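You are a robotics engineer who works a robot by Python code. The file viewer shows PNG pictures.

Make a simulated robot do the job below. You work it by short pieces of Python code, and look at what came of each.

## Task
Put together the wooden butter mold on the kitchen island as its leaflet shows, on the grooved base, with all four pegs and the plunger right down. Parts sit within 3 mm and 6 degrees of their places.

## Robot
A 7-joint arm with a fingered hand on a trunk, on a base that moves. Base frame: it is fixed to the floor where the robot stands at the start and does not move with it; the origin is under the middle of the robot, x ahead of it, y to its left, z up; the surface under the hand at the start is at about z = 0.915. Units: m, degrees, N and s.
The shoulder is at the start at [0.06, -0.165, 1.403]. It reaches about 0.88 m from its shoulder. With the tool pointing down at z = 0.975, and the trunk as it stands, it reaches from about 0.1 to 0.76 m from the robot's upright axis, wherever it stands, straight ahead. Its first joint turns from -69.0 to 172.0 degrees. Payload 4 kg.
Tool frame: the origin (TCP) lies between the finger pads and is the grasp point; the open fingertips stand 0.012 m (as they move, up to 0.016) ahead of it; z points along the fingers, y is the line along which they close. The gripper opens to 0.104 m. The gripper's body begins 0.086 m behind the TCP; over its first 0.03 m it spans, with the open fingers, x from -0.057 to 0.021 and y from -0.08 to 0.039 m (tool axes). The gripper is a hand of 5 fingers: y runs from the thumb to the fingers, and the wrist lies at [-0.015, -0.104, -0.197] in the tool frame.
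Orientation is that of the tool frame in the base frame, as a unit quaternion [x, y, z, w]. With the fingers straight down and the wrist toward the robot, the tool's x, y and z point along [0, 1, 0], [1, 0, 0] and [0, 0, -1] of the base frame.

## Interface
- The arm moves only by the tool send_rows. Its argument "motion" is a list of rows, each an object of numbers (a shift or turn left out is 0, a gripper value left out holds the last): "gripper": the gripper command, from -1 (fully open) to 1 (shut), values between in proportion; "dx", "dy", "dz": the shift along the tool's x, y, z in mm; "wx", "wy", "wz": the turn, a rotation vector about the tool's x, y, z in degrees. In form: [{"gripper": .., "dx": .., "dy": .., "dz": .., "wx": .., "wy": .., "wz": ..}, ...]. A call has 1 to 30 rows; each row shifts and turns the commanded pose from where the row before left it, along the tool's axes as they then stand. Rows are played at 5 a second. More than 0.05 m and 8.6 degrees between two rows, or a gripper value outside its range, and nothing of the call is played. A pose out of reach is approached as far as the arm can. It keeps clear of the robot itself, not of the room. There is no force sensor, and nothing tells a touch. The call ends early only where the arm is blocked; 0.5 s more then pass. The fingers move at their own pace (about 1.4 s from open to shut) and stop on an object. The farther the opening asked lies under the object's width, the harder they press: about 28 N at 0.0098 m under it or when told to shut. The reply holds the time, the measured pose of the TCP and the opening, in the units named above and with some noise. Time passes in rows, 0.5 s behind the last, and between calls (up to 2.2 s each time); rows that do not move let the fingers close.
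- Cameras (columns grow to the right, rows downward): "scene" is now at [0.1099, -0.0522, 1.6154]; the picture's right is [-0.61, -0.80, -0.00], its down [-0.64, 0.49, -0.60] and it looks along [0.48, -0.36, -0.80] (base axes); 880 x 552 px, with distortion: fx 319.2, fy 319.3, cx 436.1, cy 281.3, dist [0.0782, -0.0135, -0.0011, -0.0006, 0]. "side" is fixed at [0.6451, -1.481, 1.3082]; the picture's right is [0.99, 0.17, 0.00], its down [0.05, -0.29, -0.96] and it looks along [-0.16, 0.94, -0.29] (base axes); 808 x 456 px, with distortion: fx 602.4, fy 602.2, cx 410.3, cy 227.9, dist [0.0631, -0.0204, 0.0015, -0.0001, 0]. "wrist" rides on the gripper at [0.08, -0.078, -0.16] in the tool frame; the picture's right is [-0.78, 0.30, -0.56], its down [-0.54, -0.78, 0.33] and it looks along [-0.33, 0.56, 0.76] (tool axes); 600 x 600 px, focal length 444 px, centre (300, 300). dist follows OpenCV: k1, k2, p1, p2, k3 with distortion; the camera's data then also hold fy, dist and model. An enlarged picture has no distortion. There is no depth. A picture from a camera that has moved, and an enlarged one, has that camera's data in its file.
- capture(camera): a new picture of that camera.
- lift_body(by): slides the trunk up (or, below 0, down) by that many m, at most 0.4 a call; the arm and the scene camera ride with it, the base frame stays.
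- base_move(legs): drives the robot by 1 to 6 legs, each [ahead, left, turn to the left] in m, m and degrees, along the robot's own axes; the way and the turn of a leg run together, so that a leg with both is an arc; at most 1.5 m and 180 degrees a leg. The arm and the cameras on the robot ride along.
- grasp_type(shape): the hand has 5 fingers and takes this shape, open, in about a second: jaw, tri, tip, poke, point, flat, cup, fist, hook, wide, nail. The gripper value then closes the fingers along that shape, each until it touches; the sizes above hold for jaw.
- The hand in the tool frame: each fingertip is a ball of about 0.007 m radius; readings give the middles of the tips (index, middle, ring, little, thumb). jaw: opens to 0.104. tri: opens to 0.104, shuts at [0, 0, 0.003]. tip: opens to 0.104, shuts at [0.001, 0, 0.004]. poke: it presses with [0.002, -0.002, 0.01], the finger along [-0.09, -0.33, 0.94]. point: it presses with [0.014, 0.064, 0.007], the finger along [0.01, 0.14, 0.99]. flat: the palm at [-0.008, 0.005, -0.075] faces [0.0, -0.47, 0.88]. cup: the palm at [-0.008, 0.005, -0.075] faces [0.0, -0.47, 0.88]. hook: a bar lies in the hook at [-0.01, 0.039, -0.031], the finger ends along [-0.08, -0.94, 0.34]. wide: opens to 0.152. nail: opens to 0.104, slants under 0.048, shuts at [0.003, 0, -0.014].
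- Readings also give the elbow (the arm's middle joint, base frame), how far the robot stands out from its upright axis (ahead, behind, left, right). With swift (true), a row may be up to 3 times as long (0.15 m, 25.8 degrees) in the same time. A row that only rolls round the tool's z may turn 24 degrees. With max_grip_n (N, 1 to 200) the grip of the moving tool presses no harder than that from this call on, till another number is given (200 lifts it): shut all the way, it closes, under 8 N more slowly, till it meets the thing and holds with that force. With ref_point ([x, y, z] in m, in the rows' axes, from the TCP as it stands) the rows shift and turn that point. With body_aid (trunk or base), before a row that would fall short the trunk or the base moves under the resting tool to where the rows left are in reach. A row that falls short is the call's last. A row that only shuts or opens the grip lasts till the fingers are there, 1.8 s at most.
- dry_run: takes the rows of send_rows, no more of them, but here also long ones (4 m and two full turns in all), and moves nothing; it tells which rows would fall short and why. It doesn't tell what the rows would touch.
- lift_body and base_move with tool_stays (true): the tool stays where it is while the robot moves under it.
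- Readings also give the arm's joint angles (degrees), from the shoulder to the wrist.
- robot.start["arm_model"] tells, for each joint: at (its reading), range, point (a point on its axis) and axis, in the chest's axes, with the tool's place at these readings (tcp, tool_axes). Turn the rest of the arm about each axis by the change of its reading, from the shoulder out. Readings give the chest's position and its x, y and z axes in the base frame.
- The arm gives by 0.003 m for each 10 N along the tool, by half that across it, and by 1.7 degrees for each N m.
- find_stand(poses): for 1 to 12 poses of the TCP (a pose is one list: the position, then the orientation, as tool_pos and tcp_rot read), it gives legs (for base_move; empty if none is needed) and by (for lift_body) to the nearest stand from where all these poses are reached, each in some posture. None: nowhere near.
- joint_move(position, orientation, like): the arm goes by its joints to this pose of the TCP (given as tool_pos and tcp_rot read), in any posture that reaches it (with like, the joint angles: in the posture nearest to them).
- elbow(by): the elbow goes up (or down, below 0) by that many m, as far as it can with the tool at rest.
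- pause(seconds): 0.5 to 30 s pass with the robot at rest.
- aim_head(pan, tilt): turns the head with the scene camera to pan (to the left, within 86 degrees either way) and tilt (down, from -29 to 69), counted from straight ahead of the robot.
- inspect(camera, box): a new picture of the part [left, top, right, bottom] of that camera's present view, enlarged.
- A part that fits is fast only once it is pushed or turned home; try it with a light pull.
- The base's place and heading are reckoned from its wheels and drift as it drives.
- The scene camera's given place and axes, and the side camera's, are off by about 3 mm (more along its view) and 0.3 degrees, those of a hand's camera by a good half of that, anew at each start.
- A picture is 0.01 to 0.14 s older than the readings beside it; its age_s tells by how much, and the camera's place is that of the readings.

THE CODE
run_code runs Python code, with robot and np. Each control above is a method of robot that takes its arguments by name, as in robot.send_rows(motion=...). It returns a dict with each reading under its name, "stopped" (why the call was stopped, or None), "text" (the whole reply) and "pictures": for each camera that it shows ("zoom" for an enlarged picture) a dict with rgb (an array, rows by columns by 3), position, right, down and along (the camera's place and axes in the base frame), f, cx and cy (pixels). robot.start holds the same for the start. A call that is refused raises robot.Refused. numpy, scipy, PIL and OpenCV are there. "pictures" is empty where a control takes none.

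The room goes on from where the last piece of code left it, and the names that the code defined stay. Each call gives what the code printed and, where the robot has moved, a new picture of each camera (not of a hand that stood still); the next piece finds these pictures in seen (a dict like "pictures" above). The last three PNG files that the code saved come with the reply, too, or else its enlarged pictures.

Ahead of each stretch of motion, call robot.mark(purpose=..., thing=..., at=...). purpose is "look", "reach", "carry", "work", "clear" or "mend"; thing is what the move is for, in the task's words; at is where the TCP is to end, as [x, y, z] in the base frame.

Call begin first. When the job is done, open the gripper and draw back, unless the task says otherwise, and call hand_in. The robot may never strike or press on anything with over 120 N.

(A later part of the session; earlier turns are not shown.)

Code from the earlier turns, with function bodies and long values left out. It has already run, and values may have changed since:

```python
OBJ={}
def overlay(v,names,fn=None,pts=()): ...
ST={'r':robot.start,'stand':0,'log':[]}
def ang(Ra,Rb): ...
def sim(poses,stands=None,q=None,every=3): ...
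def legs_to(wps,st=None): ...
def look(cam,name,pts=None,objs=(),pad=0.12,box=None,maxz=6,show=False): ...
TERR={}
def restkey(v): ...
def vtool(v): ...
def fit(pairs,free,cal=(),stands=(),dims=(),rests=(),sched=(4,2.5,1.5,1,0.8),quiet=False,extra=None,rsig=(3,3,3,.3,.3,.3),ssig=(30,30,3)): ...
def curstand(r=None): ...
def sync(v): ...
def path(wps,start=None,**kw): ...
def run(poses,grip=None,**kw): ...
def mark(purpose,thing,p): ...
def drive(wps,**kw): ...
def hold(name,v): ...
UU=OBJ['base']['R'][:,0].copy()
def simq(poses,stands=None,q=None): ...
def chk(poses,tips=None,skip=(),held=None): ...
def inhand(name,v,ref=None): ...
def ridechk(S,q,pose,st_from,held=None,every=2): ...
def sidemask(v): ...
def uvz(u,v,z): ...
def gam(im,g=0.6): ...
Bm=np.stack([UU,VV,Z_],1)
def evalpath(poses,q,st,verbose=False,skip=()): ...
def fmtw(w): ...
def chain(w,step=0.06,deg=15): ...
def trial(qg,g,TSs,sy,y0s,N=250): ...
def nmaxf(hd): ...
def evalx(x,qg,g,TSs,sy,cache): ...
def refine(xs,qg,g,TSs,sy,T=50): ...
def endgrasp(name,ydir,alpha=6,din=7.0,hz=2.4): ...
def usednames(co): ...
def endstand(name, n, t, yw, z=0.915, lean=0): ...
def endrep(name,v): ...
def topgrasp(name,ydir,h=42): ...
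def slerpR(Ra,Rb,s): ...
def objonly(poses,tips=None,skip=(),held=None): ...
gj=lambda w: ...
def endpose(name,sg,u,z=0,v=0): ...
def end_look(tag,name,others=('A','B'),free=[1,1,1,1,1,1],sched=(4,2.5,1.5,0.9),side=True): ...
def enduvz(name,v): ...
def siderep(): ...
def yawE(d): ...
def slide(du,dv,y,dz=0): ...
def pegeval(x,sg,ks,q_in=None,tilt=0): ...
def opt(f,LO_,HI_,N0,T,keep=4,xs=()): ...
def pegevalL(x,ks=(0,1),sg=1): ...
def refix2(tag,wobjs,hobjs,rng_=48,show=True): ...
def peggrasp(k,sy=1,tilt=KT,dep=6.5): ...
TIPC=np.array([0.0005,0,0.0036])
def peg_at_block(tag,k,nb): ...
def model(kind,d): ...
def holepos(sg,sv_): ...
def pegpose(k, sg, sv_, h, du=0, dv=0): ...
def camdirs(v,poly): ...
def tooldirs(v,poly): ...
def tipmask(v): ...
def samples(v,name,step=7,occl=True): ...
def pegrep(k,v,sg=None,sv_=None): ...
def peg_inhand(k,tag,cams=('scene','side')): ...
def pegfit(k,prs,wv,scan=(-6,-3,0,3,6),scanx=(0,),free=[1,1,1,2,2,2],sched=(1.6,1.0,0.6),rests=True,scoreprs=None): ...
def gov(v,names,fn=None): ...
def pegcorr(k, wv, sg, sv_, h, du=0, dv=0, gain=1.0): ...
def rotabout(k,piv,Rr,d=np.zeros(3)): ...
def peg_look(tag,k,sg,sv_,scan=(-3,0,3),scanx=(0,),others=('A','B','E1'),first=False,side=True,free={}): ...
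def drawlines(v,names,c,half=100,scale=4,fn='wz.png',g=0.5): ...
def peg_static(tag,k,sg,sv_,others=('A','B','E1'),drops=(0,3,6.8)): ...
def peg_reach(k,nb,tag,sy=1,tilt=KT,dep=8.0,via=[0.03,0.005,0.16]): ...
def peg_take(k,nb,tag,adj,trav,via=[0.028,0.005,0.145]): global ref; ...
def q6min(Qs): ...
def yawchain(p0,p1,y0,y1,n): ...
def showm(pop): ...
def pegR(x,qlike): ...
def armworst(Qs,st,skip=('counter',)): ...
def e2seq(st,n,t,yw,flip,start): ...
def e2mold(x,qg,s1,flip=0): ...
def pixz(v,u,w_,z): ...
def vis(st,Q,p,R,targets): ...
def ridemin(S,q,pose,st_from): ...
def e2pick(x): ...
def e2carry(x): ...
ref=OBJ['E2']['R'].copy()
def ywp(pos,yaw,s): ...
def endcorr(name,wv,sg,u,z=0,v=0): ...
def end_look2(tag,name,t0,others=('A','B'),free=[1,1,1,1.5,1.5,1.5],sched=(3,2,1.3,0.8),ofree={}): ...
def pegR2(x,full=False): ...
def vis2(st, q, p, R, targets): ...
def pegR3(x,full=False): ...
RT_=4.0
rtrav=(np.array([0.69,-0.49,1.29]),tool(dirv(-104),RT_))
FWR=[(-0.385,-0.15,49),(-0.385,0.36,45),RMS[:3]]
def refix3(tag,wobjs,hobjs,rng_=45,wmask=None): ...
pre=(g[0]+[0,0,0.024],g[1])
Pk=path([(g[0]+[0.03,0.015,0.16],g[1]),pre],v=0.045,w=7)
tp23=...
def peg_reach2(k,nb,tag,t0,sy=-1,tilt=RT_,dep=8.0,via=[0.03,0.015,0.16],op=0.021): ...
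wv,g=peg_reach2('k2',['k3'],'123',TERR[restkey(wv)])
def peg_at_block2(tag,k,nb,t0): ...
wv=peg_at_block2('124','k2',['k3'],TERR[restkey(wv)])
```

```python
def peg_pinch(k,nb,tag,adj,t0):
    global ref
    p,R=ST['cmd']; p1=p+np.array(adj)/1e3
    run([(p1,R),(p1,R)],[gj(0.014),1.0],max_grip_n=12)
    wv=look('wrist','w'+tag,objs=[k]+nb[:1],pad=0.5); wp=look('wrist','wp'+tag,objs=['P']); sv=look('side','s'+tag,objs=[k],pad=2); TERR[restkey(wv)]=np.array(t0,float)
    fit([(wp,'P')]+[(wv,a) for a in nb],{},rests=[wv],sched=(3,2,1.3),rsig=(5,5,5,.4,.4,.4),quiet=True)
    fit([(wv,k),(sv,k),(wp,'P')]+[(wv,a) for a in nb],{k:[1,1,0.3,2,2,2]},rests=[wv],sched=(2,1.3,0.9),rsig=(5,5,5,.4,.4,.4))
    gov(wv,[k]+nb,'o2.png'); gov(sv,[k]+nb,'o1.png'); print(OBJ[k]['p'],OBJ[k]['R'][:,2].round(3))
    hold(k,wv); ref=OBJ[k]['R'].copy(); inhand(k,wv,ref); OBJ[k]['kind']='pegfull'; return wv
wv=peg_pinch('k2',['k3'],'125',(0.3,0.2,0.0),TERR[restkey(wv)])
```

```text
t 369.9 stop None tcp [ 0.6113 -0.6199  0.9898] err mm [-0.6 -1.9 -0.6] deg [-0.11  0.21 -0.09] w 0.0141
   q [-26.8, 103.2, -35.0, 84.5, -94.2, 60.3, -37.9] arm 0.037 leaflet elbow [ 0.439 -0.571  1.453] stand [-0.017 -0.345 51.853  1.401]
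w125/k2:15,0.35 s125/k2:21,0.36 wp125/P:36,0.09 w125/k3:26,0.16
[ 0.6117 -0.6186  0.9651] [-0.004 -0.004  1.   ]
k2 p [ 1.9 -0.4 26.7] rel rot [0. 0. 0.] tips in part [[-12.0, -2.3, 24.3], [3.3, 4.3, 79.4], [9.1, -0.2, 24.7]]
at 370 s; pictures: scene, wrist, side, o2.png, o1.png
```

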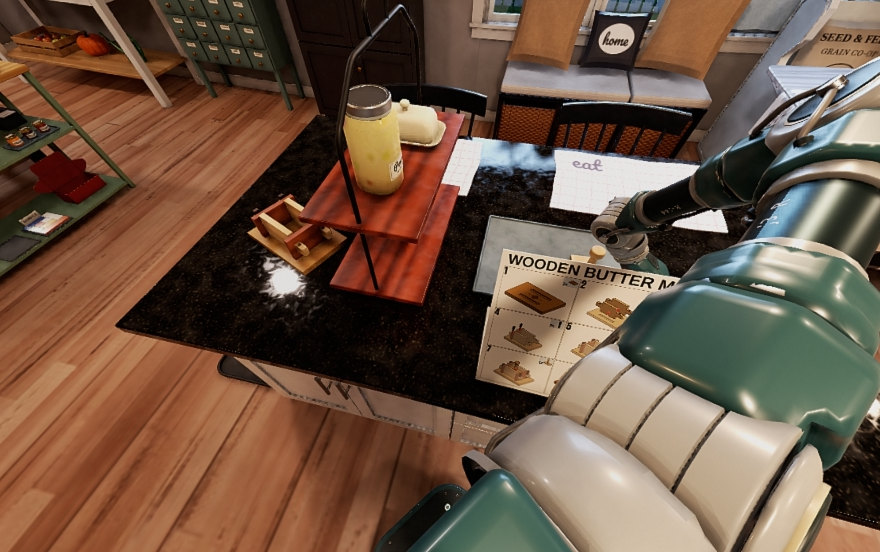

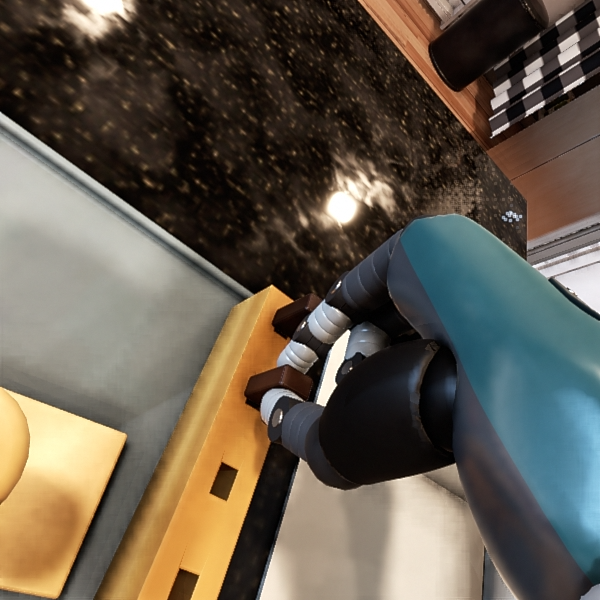

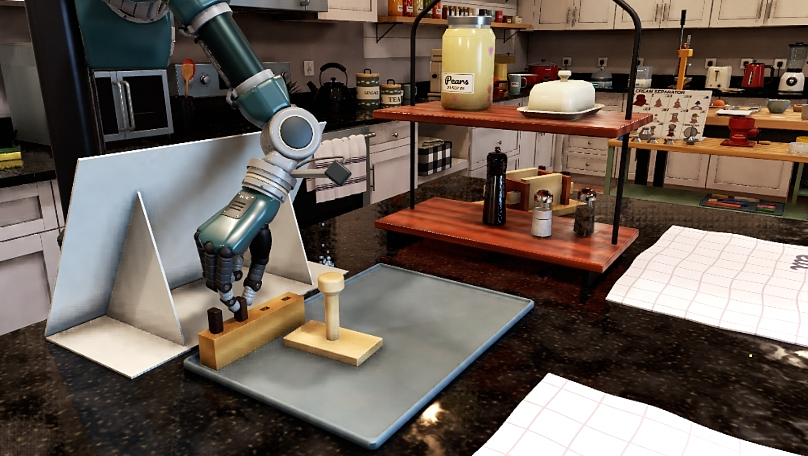

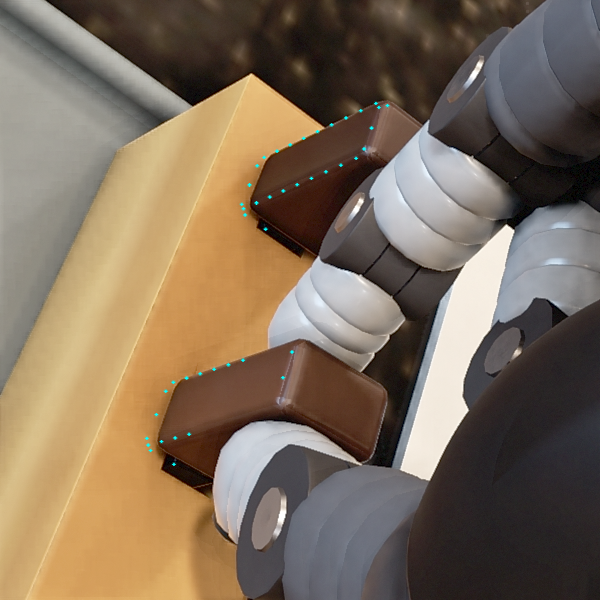

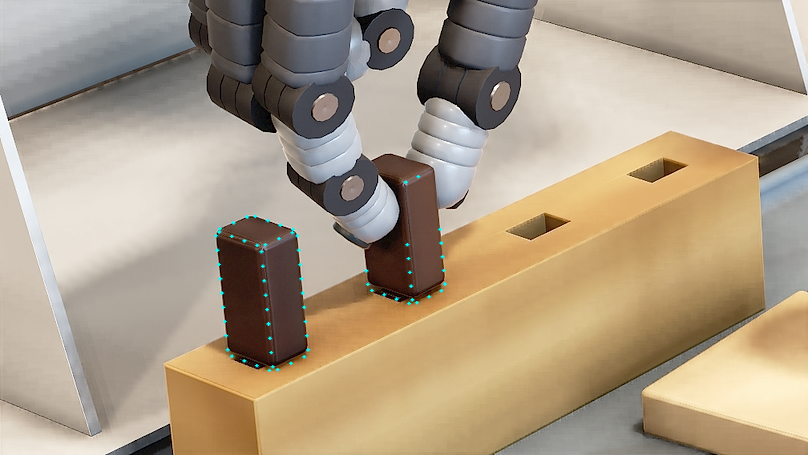

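```python
r=robot.capture(camera='wrist'); print({k:v for k,v in r.items() if k not in ('pictures','text')}); print(r['text'][:500])
print(ST['r']['text'])
for l in ST['log']:
    if l['shape']=='tip' and l['gripper_width']<0.024: print(l['time_s'],l['gripper_width'],(np.array(l['fingertips'])[[0,4]]*1e3).round(1).tolist())
```

```text
{'stopped': None, 'taken': ''}
taken
time_s: 369.9
tool_pos: [0.4514, -0.7116, 0.9887]
tcp_rot: [0.991, -0.129, -0.036, -0.003]
gripper_width: 0.0141
shape: tip
fingertips: [[0.0024, 0.0118, 0.0024], [-0.0084, -0.003, -0.0522], [-0.0254, -0.0074, -0.0612], [-0.0365, -0.0066, -0.0664], [0.0002, -0.0093, 0.002]]
joint angles: [-26.8, 103.2, -35.0, 84.5, -94.2, 60.3, -37.9]
elbow: [0.2922, -0.6273, 1.4531]
joints allow a turn about the tool's z of: [110.0, -70.0]
trunk travel left (down, up): [-0.897, 0.013]
robot x, y, heading: [-0.0898, -0.2882, 37.1]
stands out: [0.318, 0.24, 0.24, 0.707]
chest position: [-0.0838, -0.2969, 1.4013]
chest axes: [[0.8, 0.6, -0.0008], [-0.6, 0.8, 0.0047], [0.0035, -0.0033, 1.0]]
head pan, tilt: [-37.3, 53.2]
214.2 0.023 [[0.7, 18.8, 4.3], [0.1, -19.1, 2.9]]
215.5 0.023 [[0.7, 18.8, 4.3], [0.1, -19.1, 2.9]]
216.7 0.0083 [[1.0, 9.4, 4.4], [0.2, -10.2, 3.3]]
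218.3 0.0075 [[1.0, 9.4, 4.4], [0.2, -10.2, 3.3]]
221.0 0.0075 [[1.0, 9.4, 4.4], [0.2, -10.2, 3.3]]
229.3 0.0071 [[3.1, 10.2, 4.1], [3.3, -9.9, 2.6]]
231.8 0.0074 [[1.1, 11.2, 4.2], [-0.1, -9.7, 1.7]]
232.9 0.0078 [[2.0, 10.5, 3.8], [-0.1, -9.7, 1.7]]
234.4 0.0078 [[0.4, 9.6, 4.0], [0.6, -9.9, 2.6]]
235.6 0.0075 [[0.4, 9.6, 4.0], [0.7, -10.8, 2.2]]
236.5 0.0075 [[0.4, 9.6, 4.0], [0.7, -10.8, 2.2]]
237.6 0.0075 [[0.4, 9.6, 4.0], [0.7, -10.8, 2.2]]
238.9 0.0075 [[0.4, 9.6, 4.0], [0.7, -10.8, 2.2]]
241.0 0.0076 [[2.2, 10.3, 4.3], [0.1, -9.4, 3.2]]
242.3 0.0146 [[0.8, 15.7, 4.0], [0.7, -14.7, 3.3]]
245.0 0.0214 [[0.3, 18.1, 4.3], [-0.1, -19.5, 3.2]]
253.6 0.0216 [[0.3, 18.1, 4.3], [-0.1, -19.5, 3.2]]
255.8 0.0216 [[0.3, 18.1, 4.3], [-0.1, -19.5, 3.2]]
257.6 0.0216 [[0.3, 18.1, 4.3], [-0.1, -19.5, 3.2]]
259.3 0.0077 [[1.0, 8.0, 3.5], [-0.1, -12.3, 3.2]]
262.8 0.0068 [[1.5, 9.2, 4.4], [0.8, -11.0, 2.0]]
270.7 0.0072 [[1.0, 8.3, 4.0], [0.1, -12.6, 3.5]]
273.4 0.0072 [[1.0, 8.3, 4.0], [0.1, -12.6, 3.5]]
274.2 0.0072 [[1.0, 8.3, 4.0], [0.1, -12.6, 3.5]]
275.1 0.0072 [[1.0, 8.3, 4.0], [0.1, -12.6, 3.5]]
276.1 0.0072 [[1.0, 8.3, 4.0], [0.1, -12.6, 3.5]]
277.2 0.0072 [[1.0, 8.3, 4.0], [0.1, -12.6, 3.5]]
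278.7 0.016 [[0.0, 15.9, 4.2], [-0.2, -15.9, 3.4]]
367.2 0.0214 [[0.0, 16.8, 3.6], [-0.1, -19.7, 3.3]]
368.4 0.0214 [[0.0, 16.8, 3.6], [-0.1, -19.7, 3.3]]
369.9 0.0141 [[2.4, 11.8, 2.4], [0.2, -9.3, 2.0]]
at 370 s; pictures: none, as the robot has not moved
```

```python
p1,R=ST['cmd']; mark('carry','peg',rtrav[0])
run([(p1+[0,0,z/1e3],R) for z in (4,12)],1.0)
print(ST['r']['fingertips'])
t0_=TERR[restkey(wv)].copy()
wv=tipmask(look('wrist','w126',objs=['k2'],pad=0.4)); wp=look('wrist','wp126',objs=['P']); sv=look('side','s126',objs=['k2'],pad=1); TERR[restkey(wv)]=t0_
fit([(wp,'P'),(wv,'k3')],{},rests=[wv],sched=(3,2,1.3),rsig=(5,5,5,.4,.4,.4),quiet=True)
gov(wv,['k2','k3'],'o2.png'); gov(sv,['k2','k3'],'o1.png')
```

```text
t 370.8 stop None tcp [ 0.6093 -0.619   1.003 ] err mm [-2.6 -1.   0.7] deg [-0.19  0.18 -0.14] w 0.0133
   q [-25.6, 105.8, -37.4, 85.8, -92.0, 59.1, -38.3] arm 0.043 leaflet elbow [ 0.439 -0.566  1.467] stand [-0.017 -0.345 51.853  1.401]
[[0.0024, 0.0118, 0.0024], [-0.0084, -0.002, -0.0581], [-0.0253, -0.0054, -0.0644], [-0.0368, -0.0057, -0.0699], [0.0002, -0.0093, 0.002]]
at 371 s; pictures: scene, wrist, side, o2.png, o1.png
```

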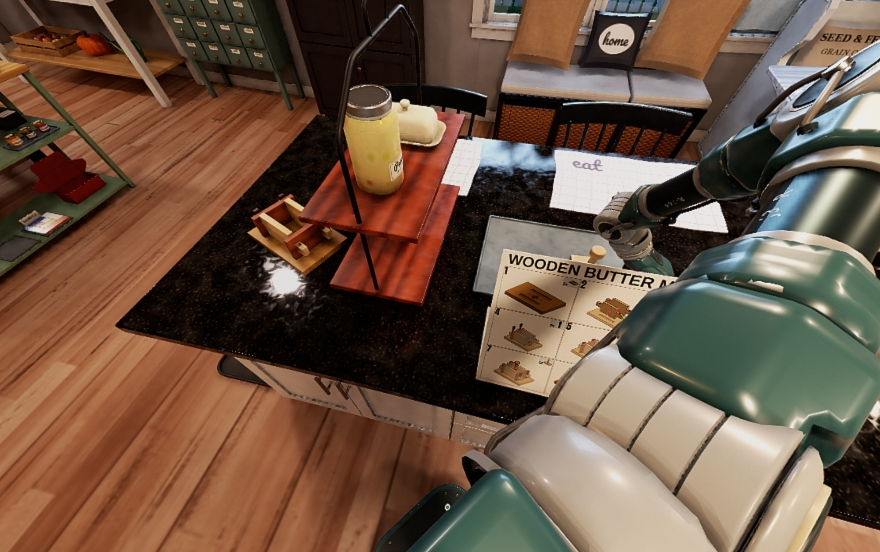

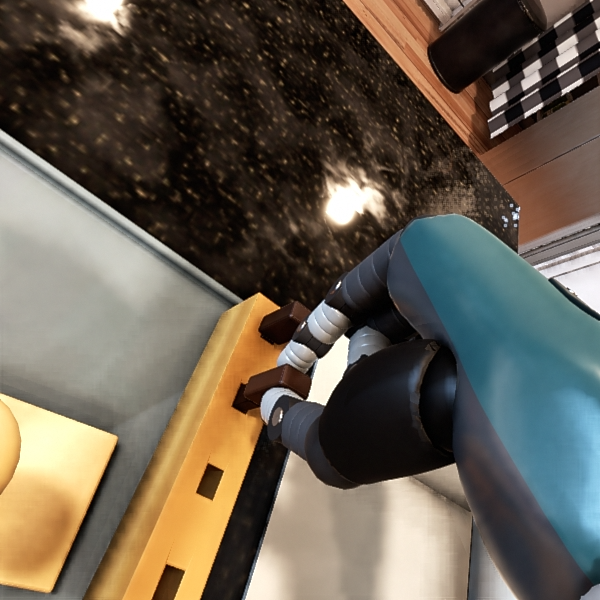

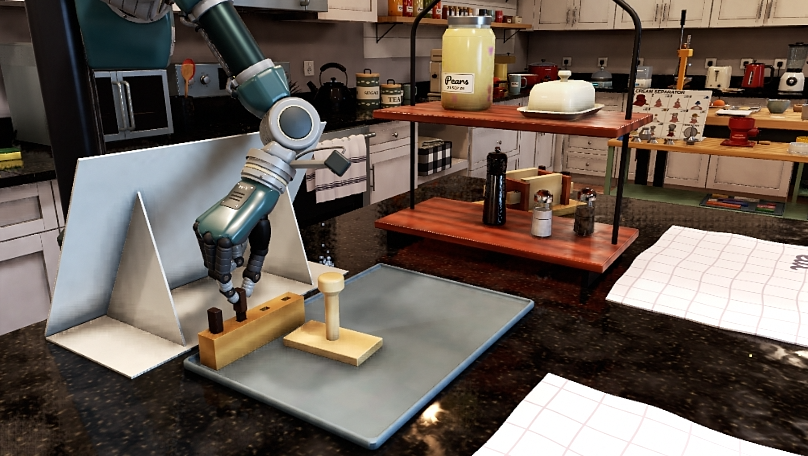

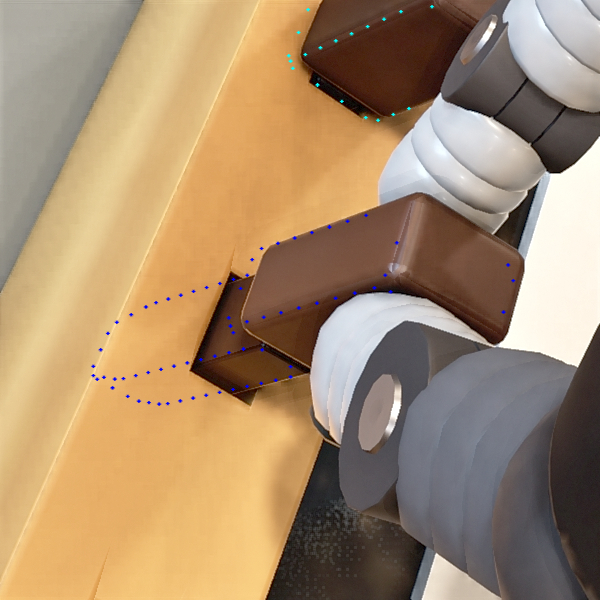

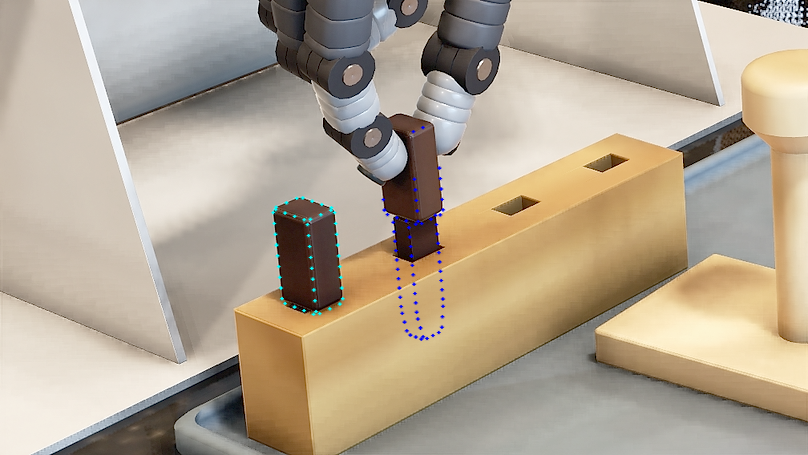

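```python
up1=[(p1+[0,0,z/1e3],R) for z in (19,28,37,48)]
Pl=up1+path([(p1+[0.028,0.015,0.145],R),rtrav],start=up1[-1],v=0.045,w=7,ease=False)
w_=evalpath(Pl,np.radians(ST['r']['joint angles']),curstand())[1]; print(fmtw(w_)); assert w_['hand']>0.02 and w_['e']<0.001
run(Pl,1.0); print(ST['r']['fingertips'])
wv=tipmask(look('wrist','w127',objs=['k2'],pad=0.4)); sv=look('side','s127',objs=['k2'],pad=0.5); hv=look('scene','h127',objs=['k2'],pad=0.5)
pegfit('k2',[(wv,'k2')],wv,scan=(-3,0,3),scanx=(-3,0,3),rests=False); inhand('k2',wv,ref); gov(wv,['k2']); gov(sv,['k2']); gov(hv,['k2'])
L,S=legs_to(FWR); ridechk(S,np.radians(ST['r']['joint angles']),ST['cmd'],curstand(),held='k2')
```

```text
e 0.000 arm 0.047 jm 15.000 selfc 0.210 hand 0.044
t 373.6 stop None tcp [ 0.688  -0.4914  1.2909] err mm [-2.  -1.4  0.9] deg [-0.32  0.18  0.39] w 0.0132
   q [-25.0, 131.9, -20.7, 69.4, -59.8, 93.0, -52.2] arm 0.268 jar elbow [ 0.42  -0.472  1.596] stand [-0.017 -0.345 51.853  1.402]
[[0.0024, 0.0118, 0.0024], [-0.0084, -0.002, -0.0581], [-0.0246, -0.005, -0.0657], [-0.0376, -0.0053, -0.0716], [0.0011, -0.0087, 0.0015]]
scores [0.51, 0.71, 0.12, 0.43, 0.75, 0.75, 0.14, 0.41, 0.5]
k2 p [ 1.4  0.2 26.1] rel rot [ 1.52 -0.48 -0.22] tips in part [[-10.9, -2.5, 23.9], [5.1, 4.2, 84.5], [9.7, -1.4, 24.2]]
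arm jar249 jar221 frame204 frame179 frame177 frame159 frame126 frame130 frame169 frame233 frame264 frame267 jar282 jar293 jar319
0:leaflet147 1:leaflet111 2:leaflet78 3:leaflet51 4:leaflet40 5:leaflet53 6:leaflet82 7:leaflet115 8:leaflet147 9:leaflet180 10:frame157 11:frame133 12:frame103 13:frame76 14:frame66 15:frame71 16:frame93 17:frame127 18:frame165 19:shelfU191 20:shelfU160 21:shelfU133 22:shelfU115 23:shelfU109 24:shelfU118 25:shelfU131 26:shelfU143 27:shelfU156 28:shelfU168 29:shelfU180
foot 0.35
at 374 s; pictures: scene, wrist, side, w127.png, s127.png, h127.png
```

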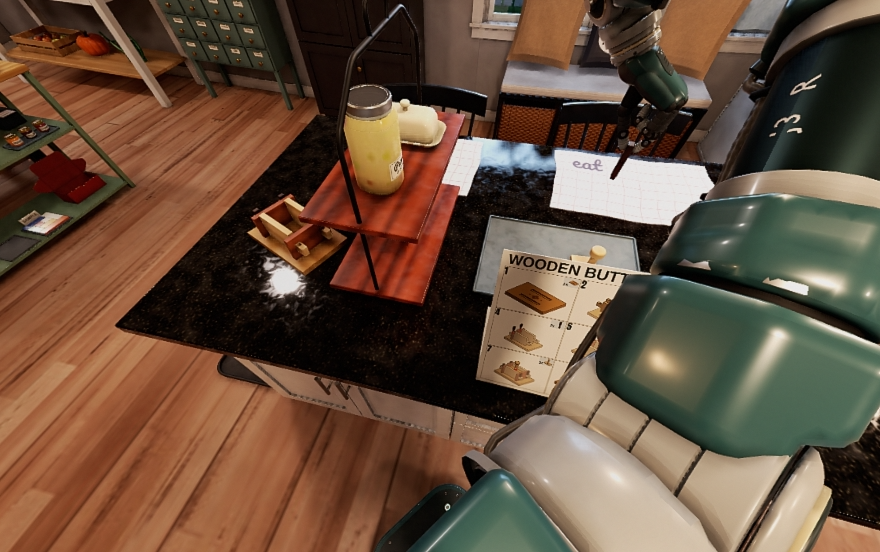

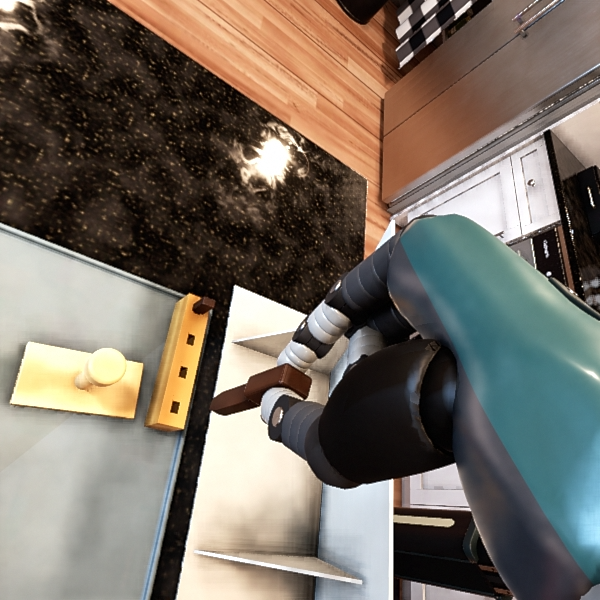

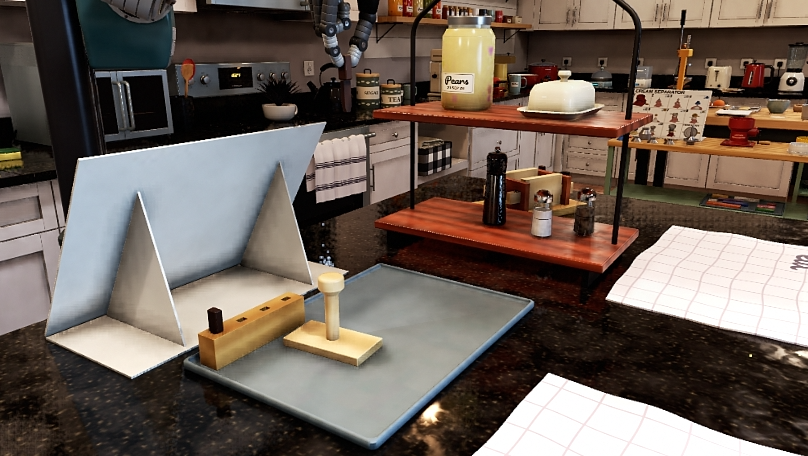

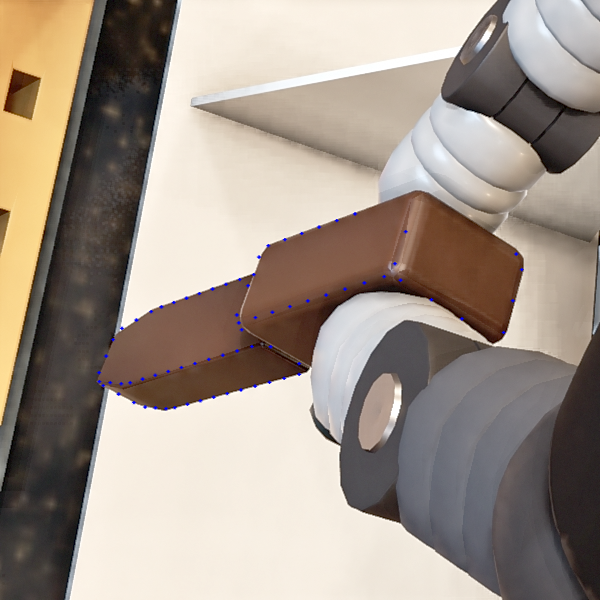

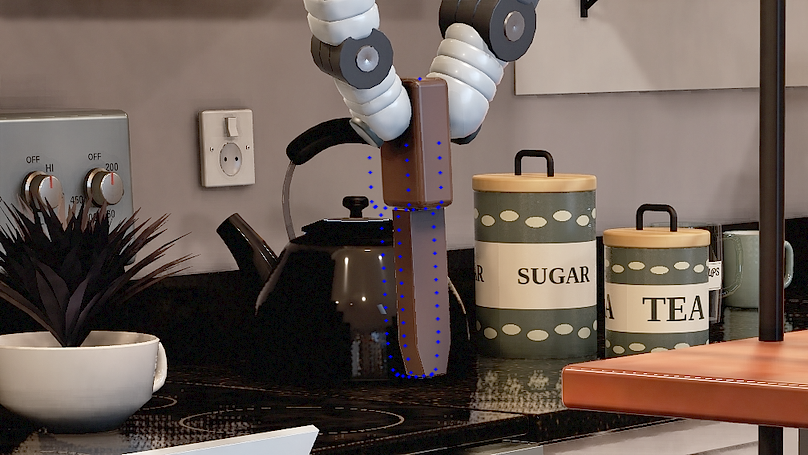

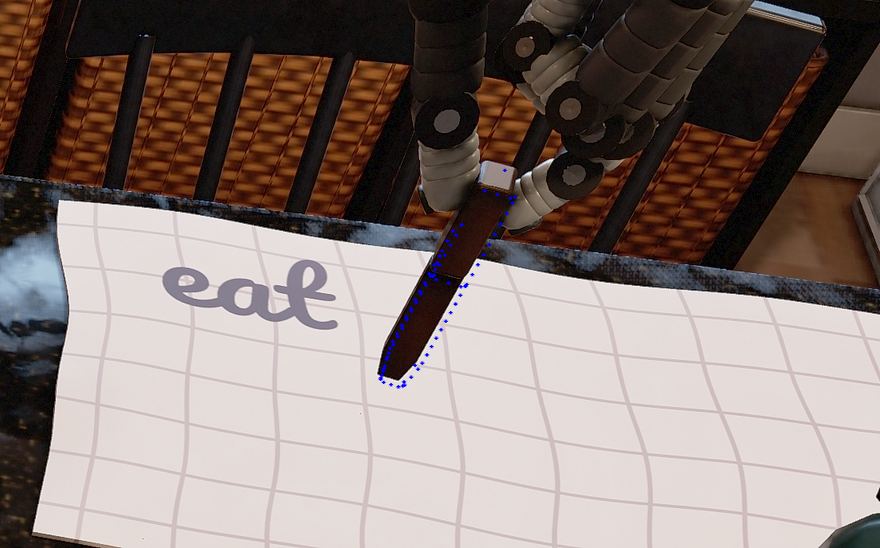

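```python
wp=look('wrist','wp127',objs=['P','k3'],pad=0.2)
fit([(wp,'P'),(wp,'k3'),(sv,'k2'),(hv,'k2')],{},rests=[wv],sched=(5,3,2,1.2),rsig=(5,5,5,.4,.4,.4))
fit([(wv,'k2'),(sv,'k2'),(hv,'k2')],{'k2':[1,1,1,2,2,2]},rests=[wv],sched=(1.6,1,0.6),rsig=(5,5,5,.3,.3,.3)); inhand('k2',wv,ref); print(TERR[restkey(wv)].round(2)); pegrep('k2',wv)
gov(sv,['k2'],'o3.png')
t0_=TERR[restkey(wv)].copy()
RMS=(0.004,0.52,43,1.403); FWR=[(-0.385,-0.15,49),(-0.385,0.36,45),RMS[:3]]
mark('carry','peg (right end board)',pegpose('k2',-1,-1,8)[0])
drive(FWR)
wv=refix3('128',['base','A','B','E1','E2'],['base','B','E1'],wmask=tipmask)
```

```text
wp127/P:132,0.11 wp127/k3:26,0.49 s127/k2:70,0.15 h127/k2:66,0.41
w127/k2:72,0.09 s127/k2:69,0.08 h127/k2:68,0.46
k2 p [ 1.4  0.2 25.9] rel rot [ 1.63 -0.51 -0.87] tips in part [[-10.8, -2.4, 23.8], [5.4, 4.2, 84.3], [9.8, -1.5, 24.0]]
[-0.84 -2.12  0.8  -0.03  0.01  0.02]
k2 axis [-0.004 -0.029  1.   ]
legs [[-0.0843, 0.4075, -2.85], [0.3731, 0.3479, -4.0], [0.391, -0.1551, -2.0]]
t 381.9 stop None tcp [0.6855 0.2848 1.2897] err mm [0. 0. 0.] deg [0. 0. 0.] w 0.011
   q [-25.4, 132.6, -21.4, 69.4, -58.9, 92.4, -52.4] arm 0.340 frame elbow [0.419 0.332 1.596] stand [ 0.005  0.518 43.653  1.401]
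w128/base:129,0.13 w128/A:82,0.34 w128/B:79,0.25 w128/E1:73,0.23 w128/E2:55,0.25 h128/base:78,0.04 h128/B:64,0.26 h128/E1:87,0.36
sync [0.6795 0.2732 1.2883] terr [-2.36 -2.31 -1.41  0.02 -0.08 -0.01]
drift change [-1.74 -3.77 -0.47] [ 0.003  0.514 43.185  1.401]
at 382 s; pictures: scene, wrist, side, o3.png, o1.png, o2.png
```

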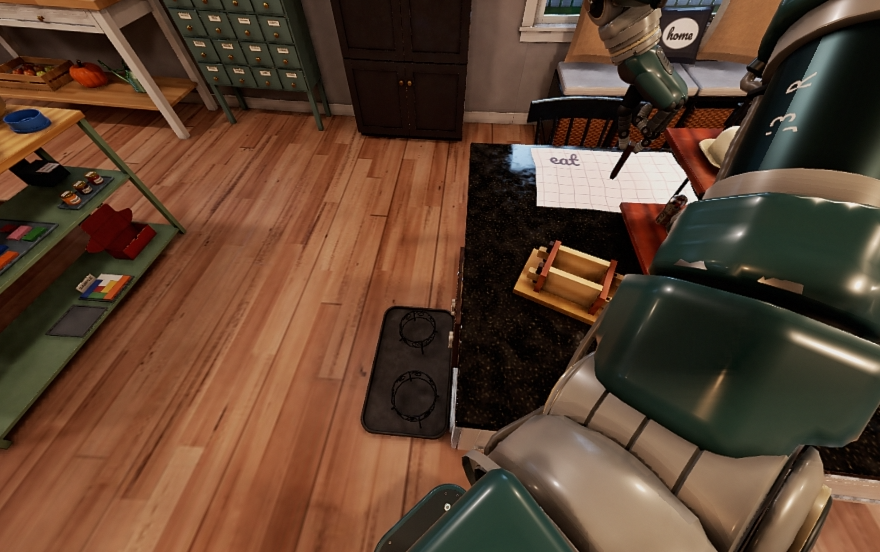

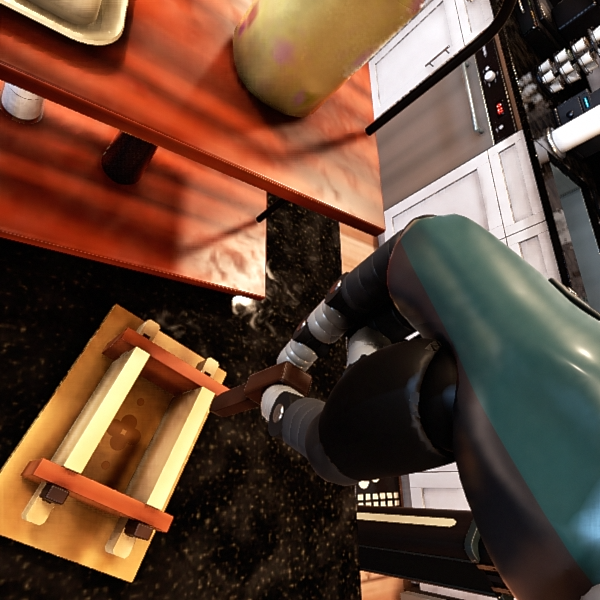

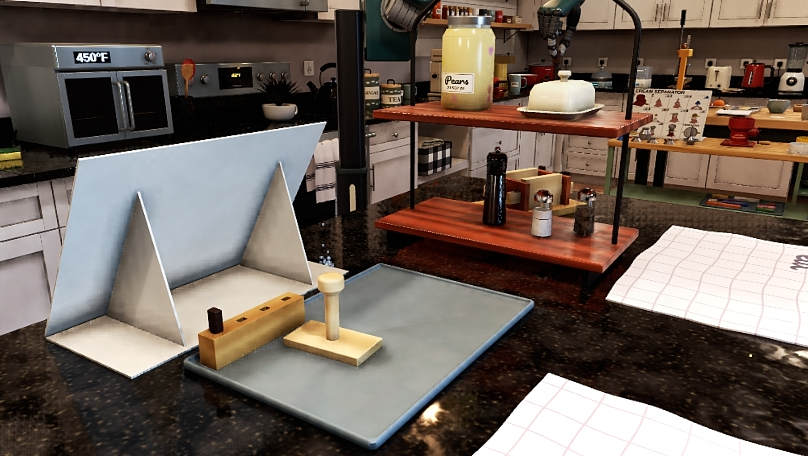

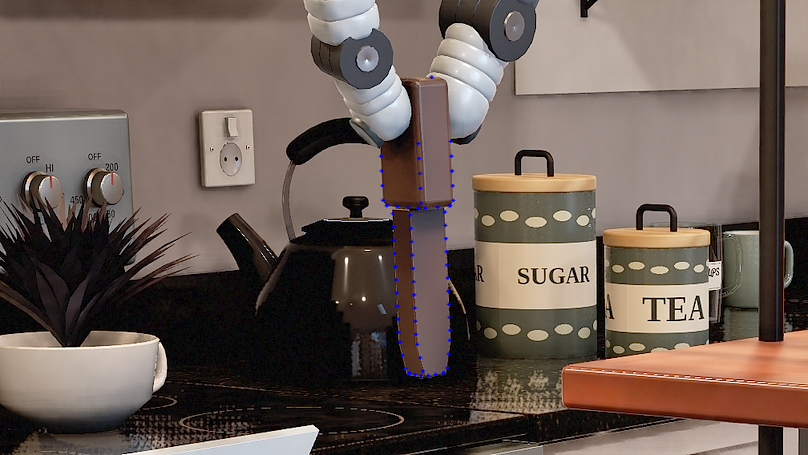

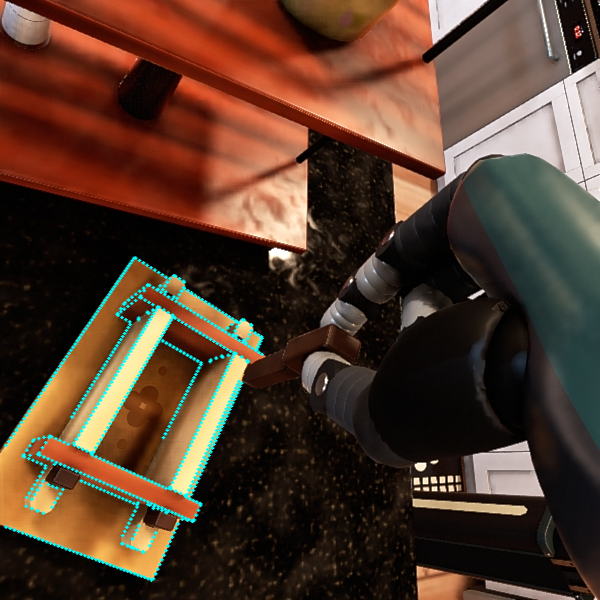

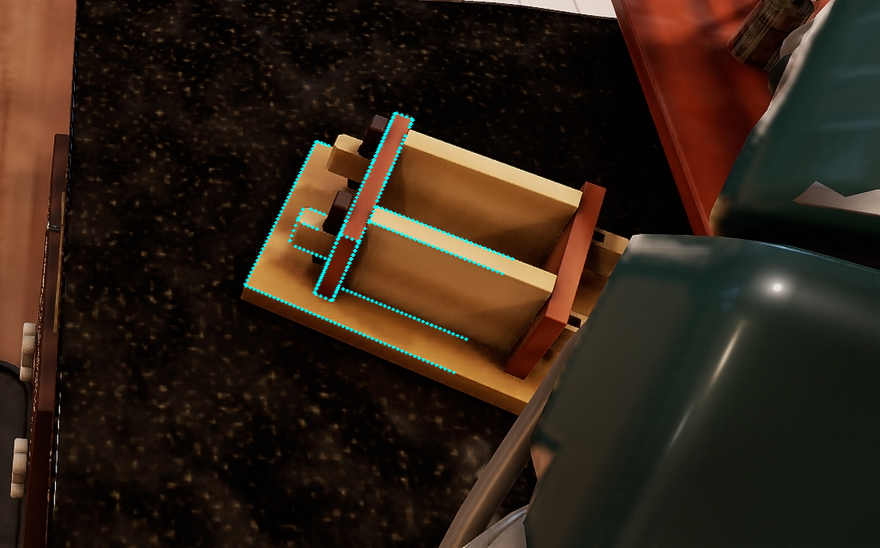

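```python
def peg_look2(tag,k,sg,sv_,t0,scan=(-3,0,3),scanx=(0,),others=('A','B','E2'),first=False,side=True,head=True,free={}):
    H,_=holepos(sg,sv_)
    wv=tipmask(look('wrist','w'+tag,objs=[k],pts=[H+sg*0.02*UU],pad=0.2)); wb=tipmask(look('wrist','wb'+tag,box=[0,200,400,600])); hv=look('scene','h'+tag,objs=['base',k]); sv=sidemask(look('side','s'+tag,objs=[k,'base'])); vs=[wb,hv,sv]
    TERR[restkey(wv)]=np.array(t0,float)
    prs=[(v,o) for v in vs+[wv] for o in ('base',*others)]+[(hv,'E1')]
    fit(prs,free,rests=[wv],stands=[ST['stand']],sched=(5,3.5,2.5,1.5,0.9) if first else (3,2,1.3,0.8),ssig=(1,1,0.1),rsig=(6,6,6,.5,.5,.5),quiet=True)
    pegfit(k,[(wv,k)]+([(hv,k)] if head else [])+([(sv,k)] if side else []),wv,scan=scan,scanx=scanx,rests=False)
    d=pegrep(k,wv,sg,sv_); inhand(k,wv,ref); print('true-cmd (uvz)',((vtool(wv)[0]-ST['cmd'][0])@Bm*1e3).round(2),'terr',TERR[restkey(wv)].round(2))
    for v in [wv,hv,sv]: gov(v,[k,'base',*others])
    return wv,d
t0_=TERR[restkey(wv)].copy()
wk=tipmask(look('wrist','w128k',objs=['k2'],pad=0.4)); hk=look('scene','h128k',objs=['k2'],pad=0.5)
pegfit('k2',[(wk,'k2'),(hk,'k2')],wk,scan=(-3,0,3),scanx=(0,),rests=False); inhand('k2',wk,ref)
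tgp=pegpose('k2',-1,1,9,du=-2.5); print(tgp[0],tgp[1].round(2))
Pp_=path([(tgp[0]+[0.005,0.03,0.115],tgp[1]),(tgp[0]+[0,0,0.04],tgp[1]),tgp],v=0.04,w=6)
w_=evalpath(Pp_,np.radians(ST['r']['joint angles']),curstand())[1]; print(fmtw(w_)); sim(Pp_,every=2); m_=objonly(Pp_,held='k2')
print(vis2(curstand(),simq(Pp_),*tgp,[uvz(-81,40,48),uvz(-81,40,80)]))
```

```text
scores [0.51, 0.52, 0.51]
k2 p [ 1.8  0.2 25.2] rel rot [ 3.05 -0.52 -1.68] tips in part [[-9.8, -0.6, 22.3], [7.6, 4.6, 83.5], [9.8, -0.7, 22.9]]
[0.644  0.1709 1.0561] [[ 0.9  -0.42 -0.09]
 [-0.43 -0.9  -0.03]
 [-0.06  0.06 -1.  ]]
e 0.000 arm 0.146 jm 14.608 selfc 0.212 hand 0.026
0 [0.675 0.264 1.276] [-26 131 -22  70 -60  91 -52] e0.000 arm 0.321 jar hand 0.170 shelfU [0.42 0.32 1.59]
2 [0.658 0.229 1.223] [-27 127 -26  73 -62  86 -48] e0.000 arm 0.275 jar hand 0.110 shelfU [0.42 0.3  1.57]
4 [0.648 0.196 1.161] [-31 122 -28  73 -65  80 -46] e0.000 arm 0.216 shelfU hand 0.048 shelfU [0.43 0.29 1.54]
6 [0.644 0.171 1.095] [-40 115 -22  69 -68  74 -45] e0.000 arm 0.160 shelfU hand 0.026 shelfU [0.45 0.28 1.49]
8 [0.644 0.171 1.056] [-51 113 -13  66 -69  72 -44] e0.000 arm 0.146 shelfU hand 0.047 shelfU [0.46 0.28 1.46]
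A202 A178 A149 A119 A87 A57 E227 E26 E24
[-0.011, -0.013]
at 382 s; pictures: 1481_zoom.png, 1483_zoom.png
```

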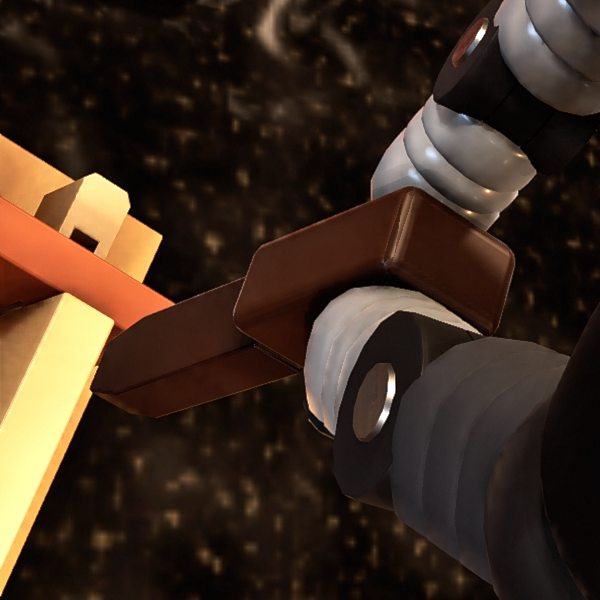

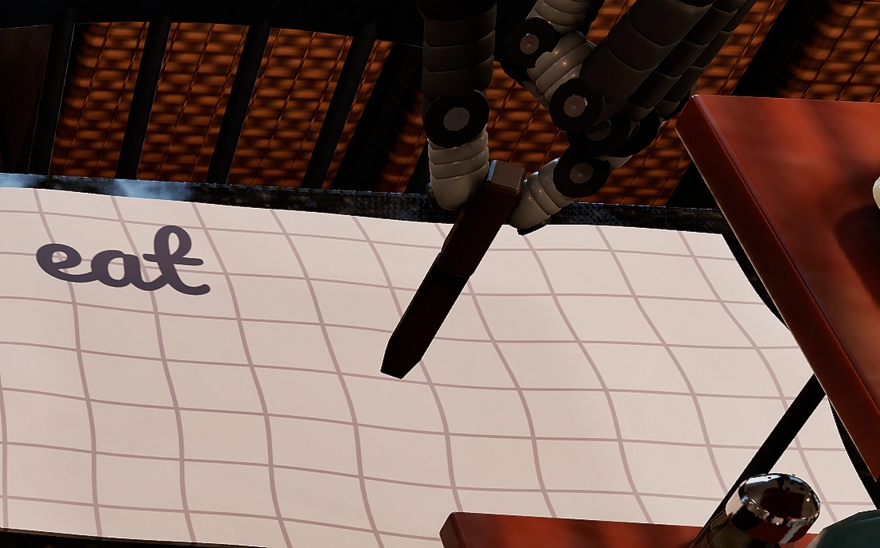

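```python
sk=look('side','s128k',objs=['k2'],pad=0.6); wm=tipmask(look('wrist','w128m',objs=['base'],pad=0.1))
fit([(wm,o) for o in ('base','A','B','E1','E2')]+[(wk,'k2'),(hk,'k2'),(sk,'k2')],{'k2':[1,1,1,2,2,2]},rests=[wk],sched=(2,1.3,0.8),rsig=(5,5,5,.3,.3,.3)); inhand('k2',wk,ref); sync(wk); t0_=TERR[restkey(wk)].copy()
tgp=pegpose('k2',-1,1,9,du=-2.5)
Pp_=path([(tgp[0]+[0.008,0.04,0.115],tgp[1]),(tgp[0]+[0,0.0,0.036],tgp[1]),tgp],v=0.035,w=6)
w_=evalpath(Pp_,np.radians(ST['r']['joint angles']),curstand())[1]; print(fmtw(w_)); m_=objonly(Pp_,held='k2'); chk(Pp_); assert m_>0.003 and w_['hand']>0.022
mark('carry','peg (right end board, far side)',pegpose('k2',-1,1,-28)[0]); run(Pp_,1.0)
wv,d=peg_look2('129','k2',-1,1,t0_,first=True,scanx=(0,))
```

```text
w128m/base:221,0.07 w128m/A:137,0.24 w128m/B:125,0.26 w128m/E1:120,0.17 w128m/E2:91,0.15 w128k/k2:73,0.12 h128k/k2:52,0.16 s128k/k2:60,0.21
k2 p [ 1.8  0.2 24.9] rel rot [ 3.07 -0.65 -1.91] tips in part [[-9.8, -0.4, 22.1], [7.6, 4.8, 83.2], [9.8, -0.6, 22.7]]
sync [0.6798 0.2731 1.2887] terr [-2.08 -2.47 -1.01  0.04 -0.05 -0.03]
e 0.000 arm 0.146 jm 14.244 selfc 0.212 hand 0.027
A203 A180 A154 A126 A99 A73 A48 E222 E25 E24
0:shelfU186 1:shelfU165 2:shelfU141 3:shelfU116 4:shelfU93 5:shelfU72 6:shelfU53 7:shelfU43 8:shelfU45 9:A39
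t 385.2 stop None tcp [0.6423 0.1712 1.0547] err mm [-1.6  0.2 -1.2] deg [ 0.03 -0.19 -0.07] w 0.011
   q [-48.8, 112.7, -15.1, 67.7, -69.7, 72.1, -42.6] arm 0.149 shelfU elbow [0.454 0.277 1.469] stand [ 0.003  0.514 43.185  1.4  ]
scores [0.56, 0.56, 0.55]
k2 tip-hole (u,v,z) [-1.98 -1.61  9.17] top leans u -0.2 v 0.1 yaw -0.5
k2 p [ 1.8 -0.1 24.6] rel rot [ 3.35 -0.82 -1.4 ] tips in part [[-10.0, -0.5, 21.8], [7.7, 5.1, 82.8], [9.7, 0.6, 21.7]]
true-cmd (uvz) [ 0.07 -1.57 -0.17] terr [-1.89 -1.86 -0.09  0.    0.12  0.1 ]
at 385 s; pictures: scene, wrist, side, w129.png, h129.png, s129.png
```

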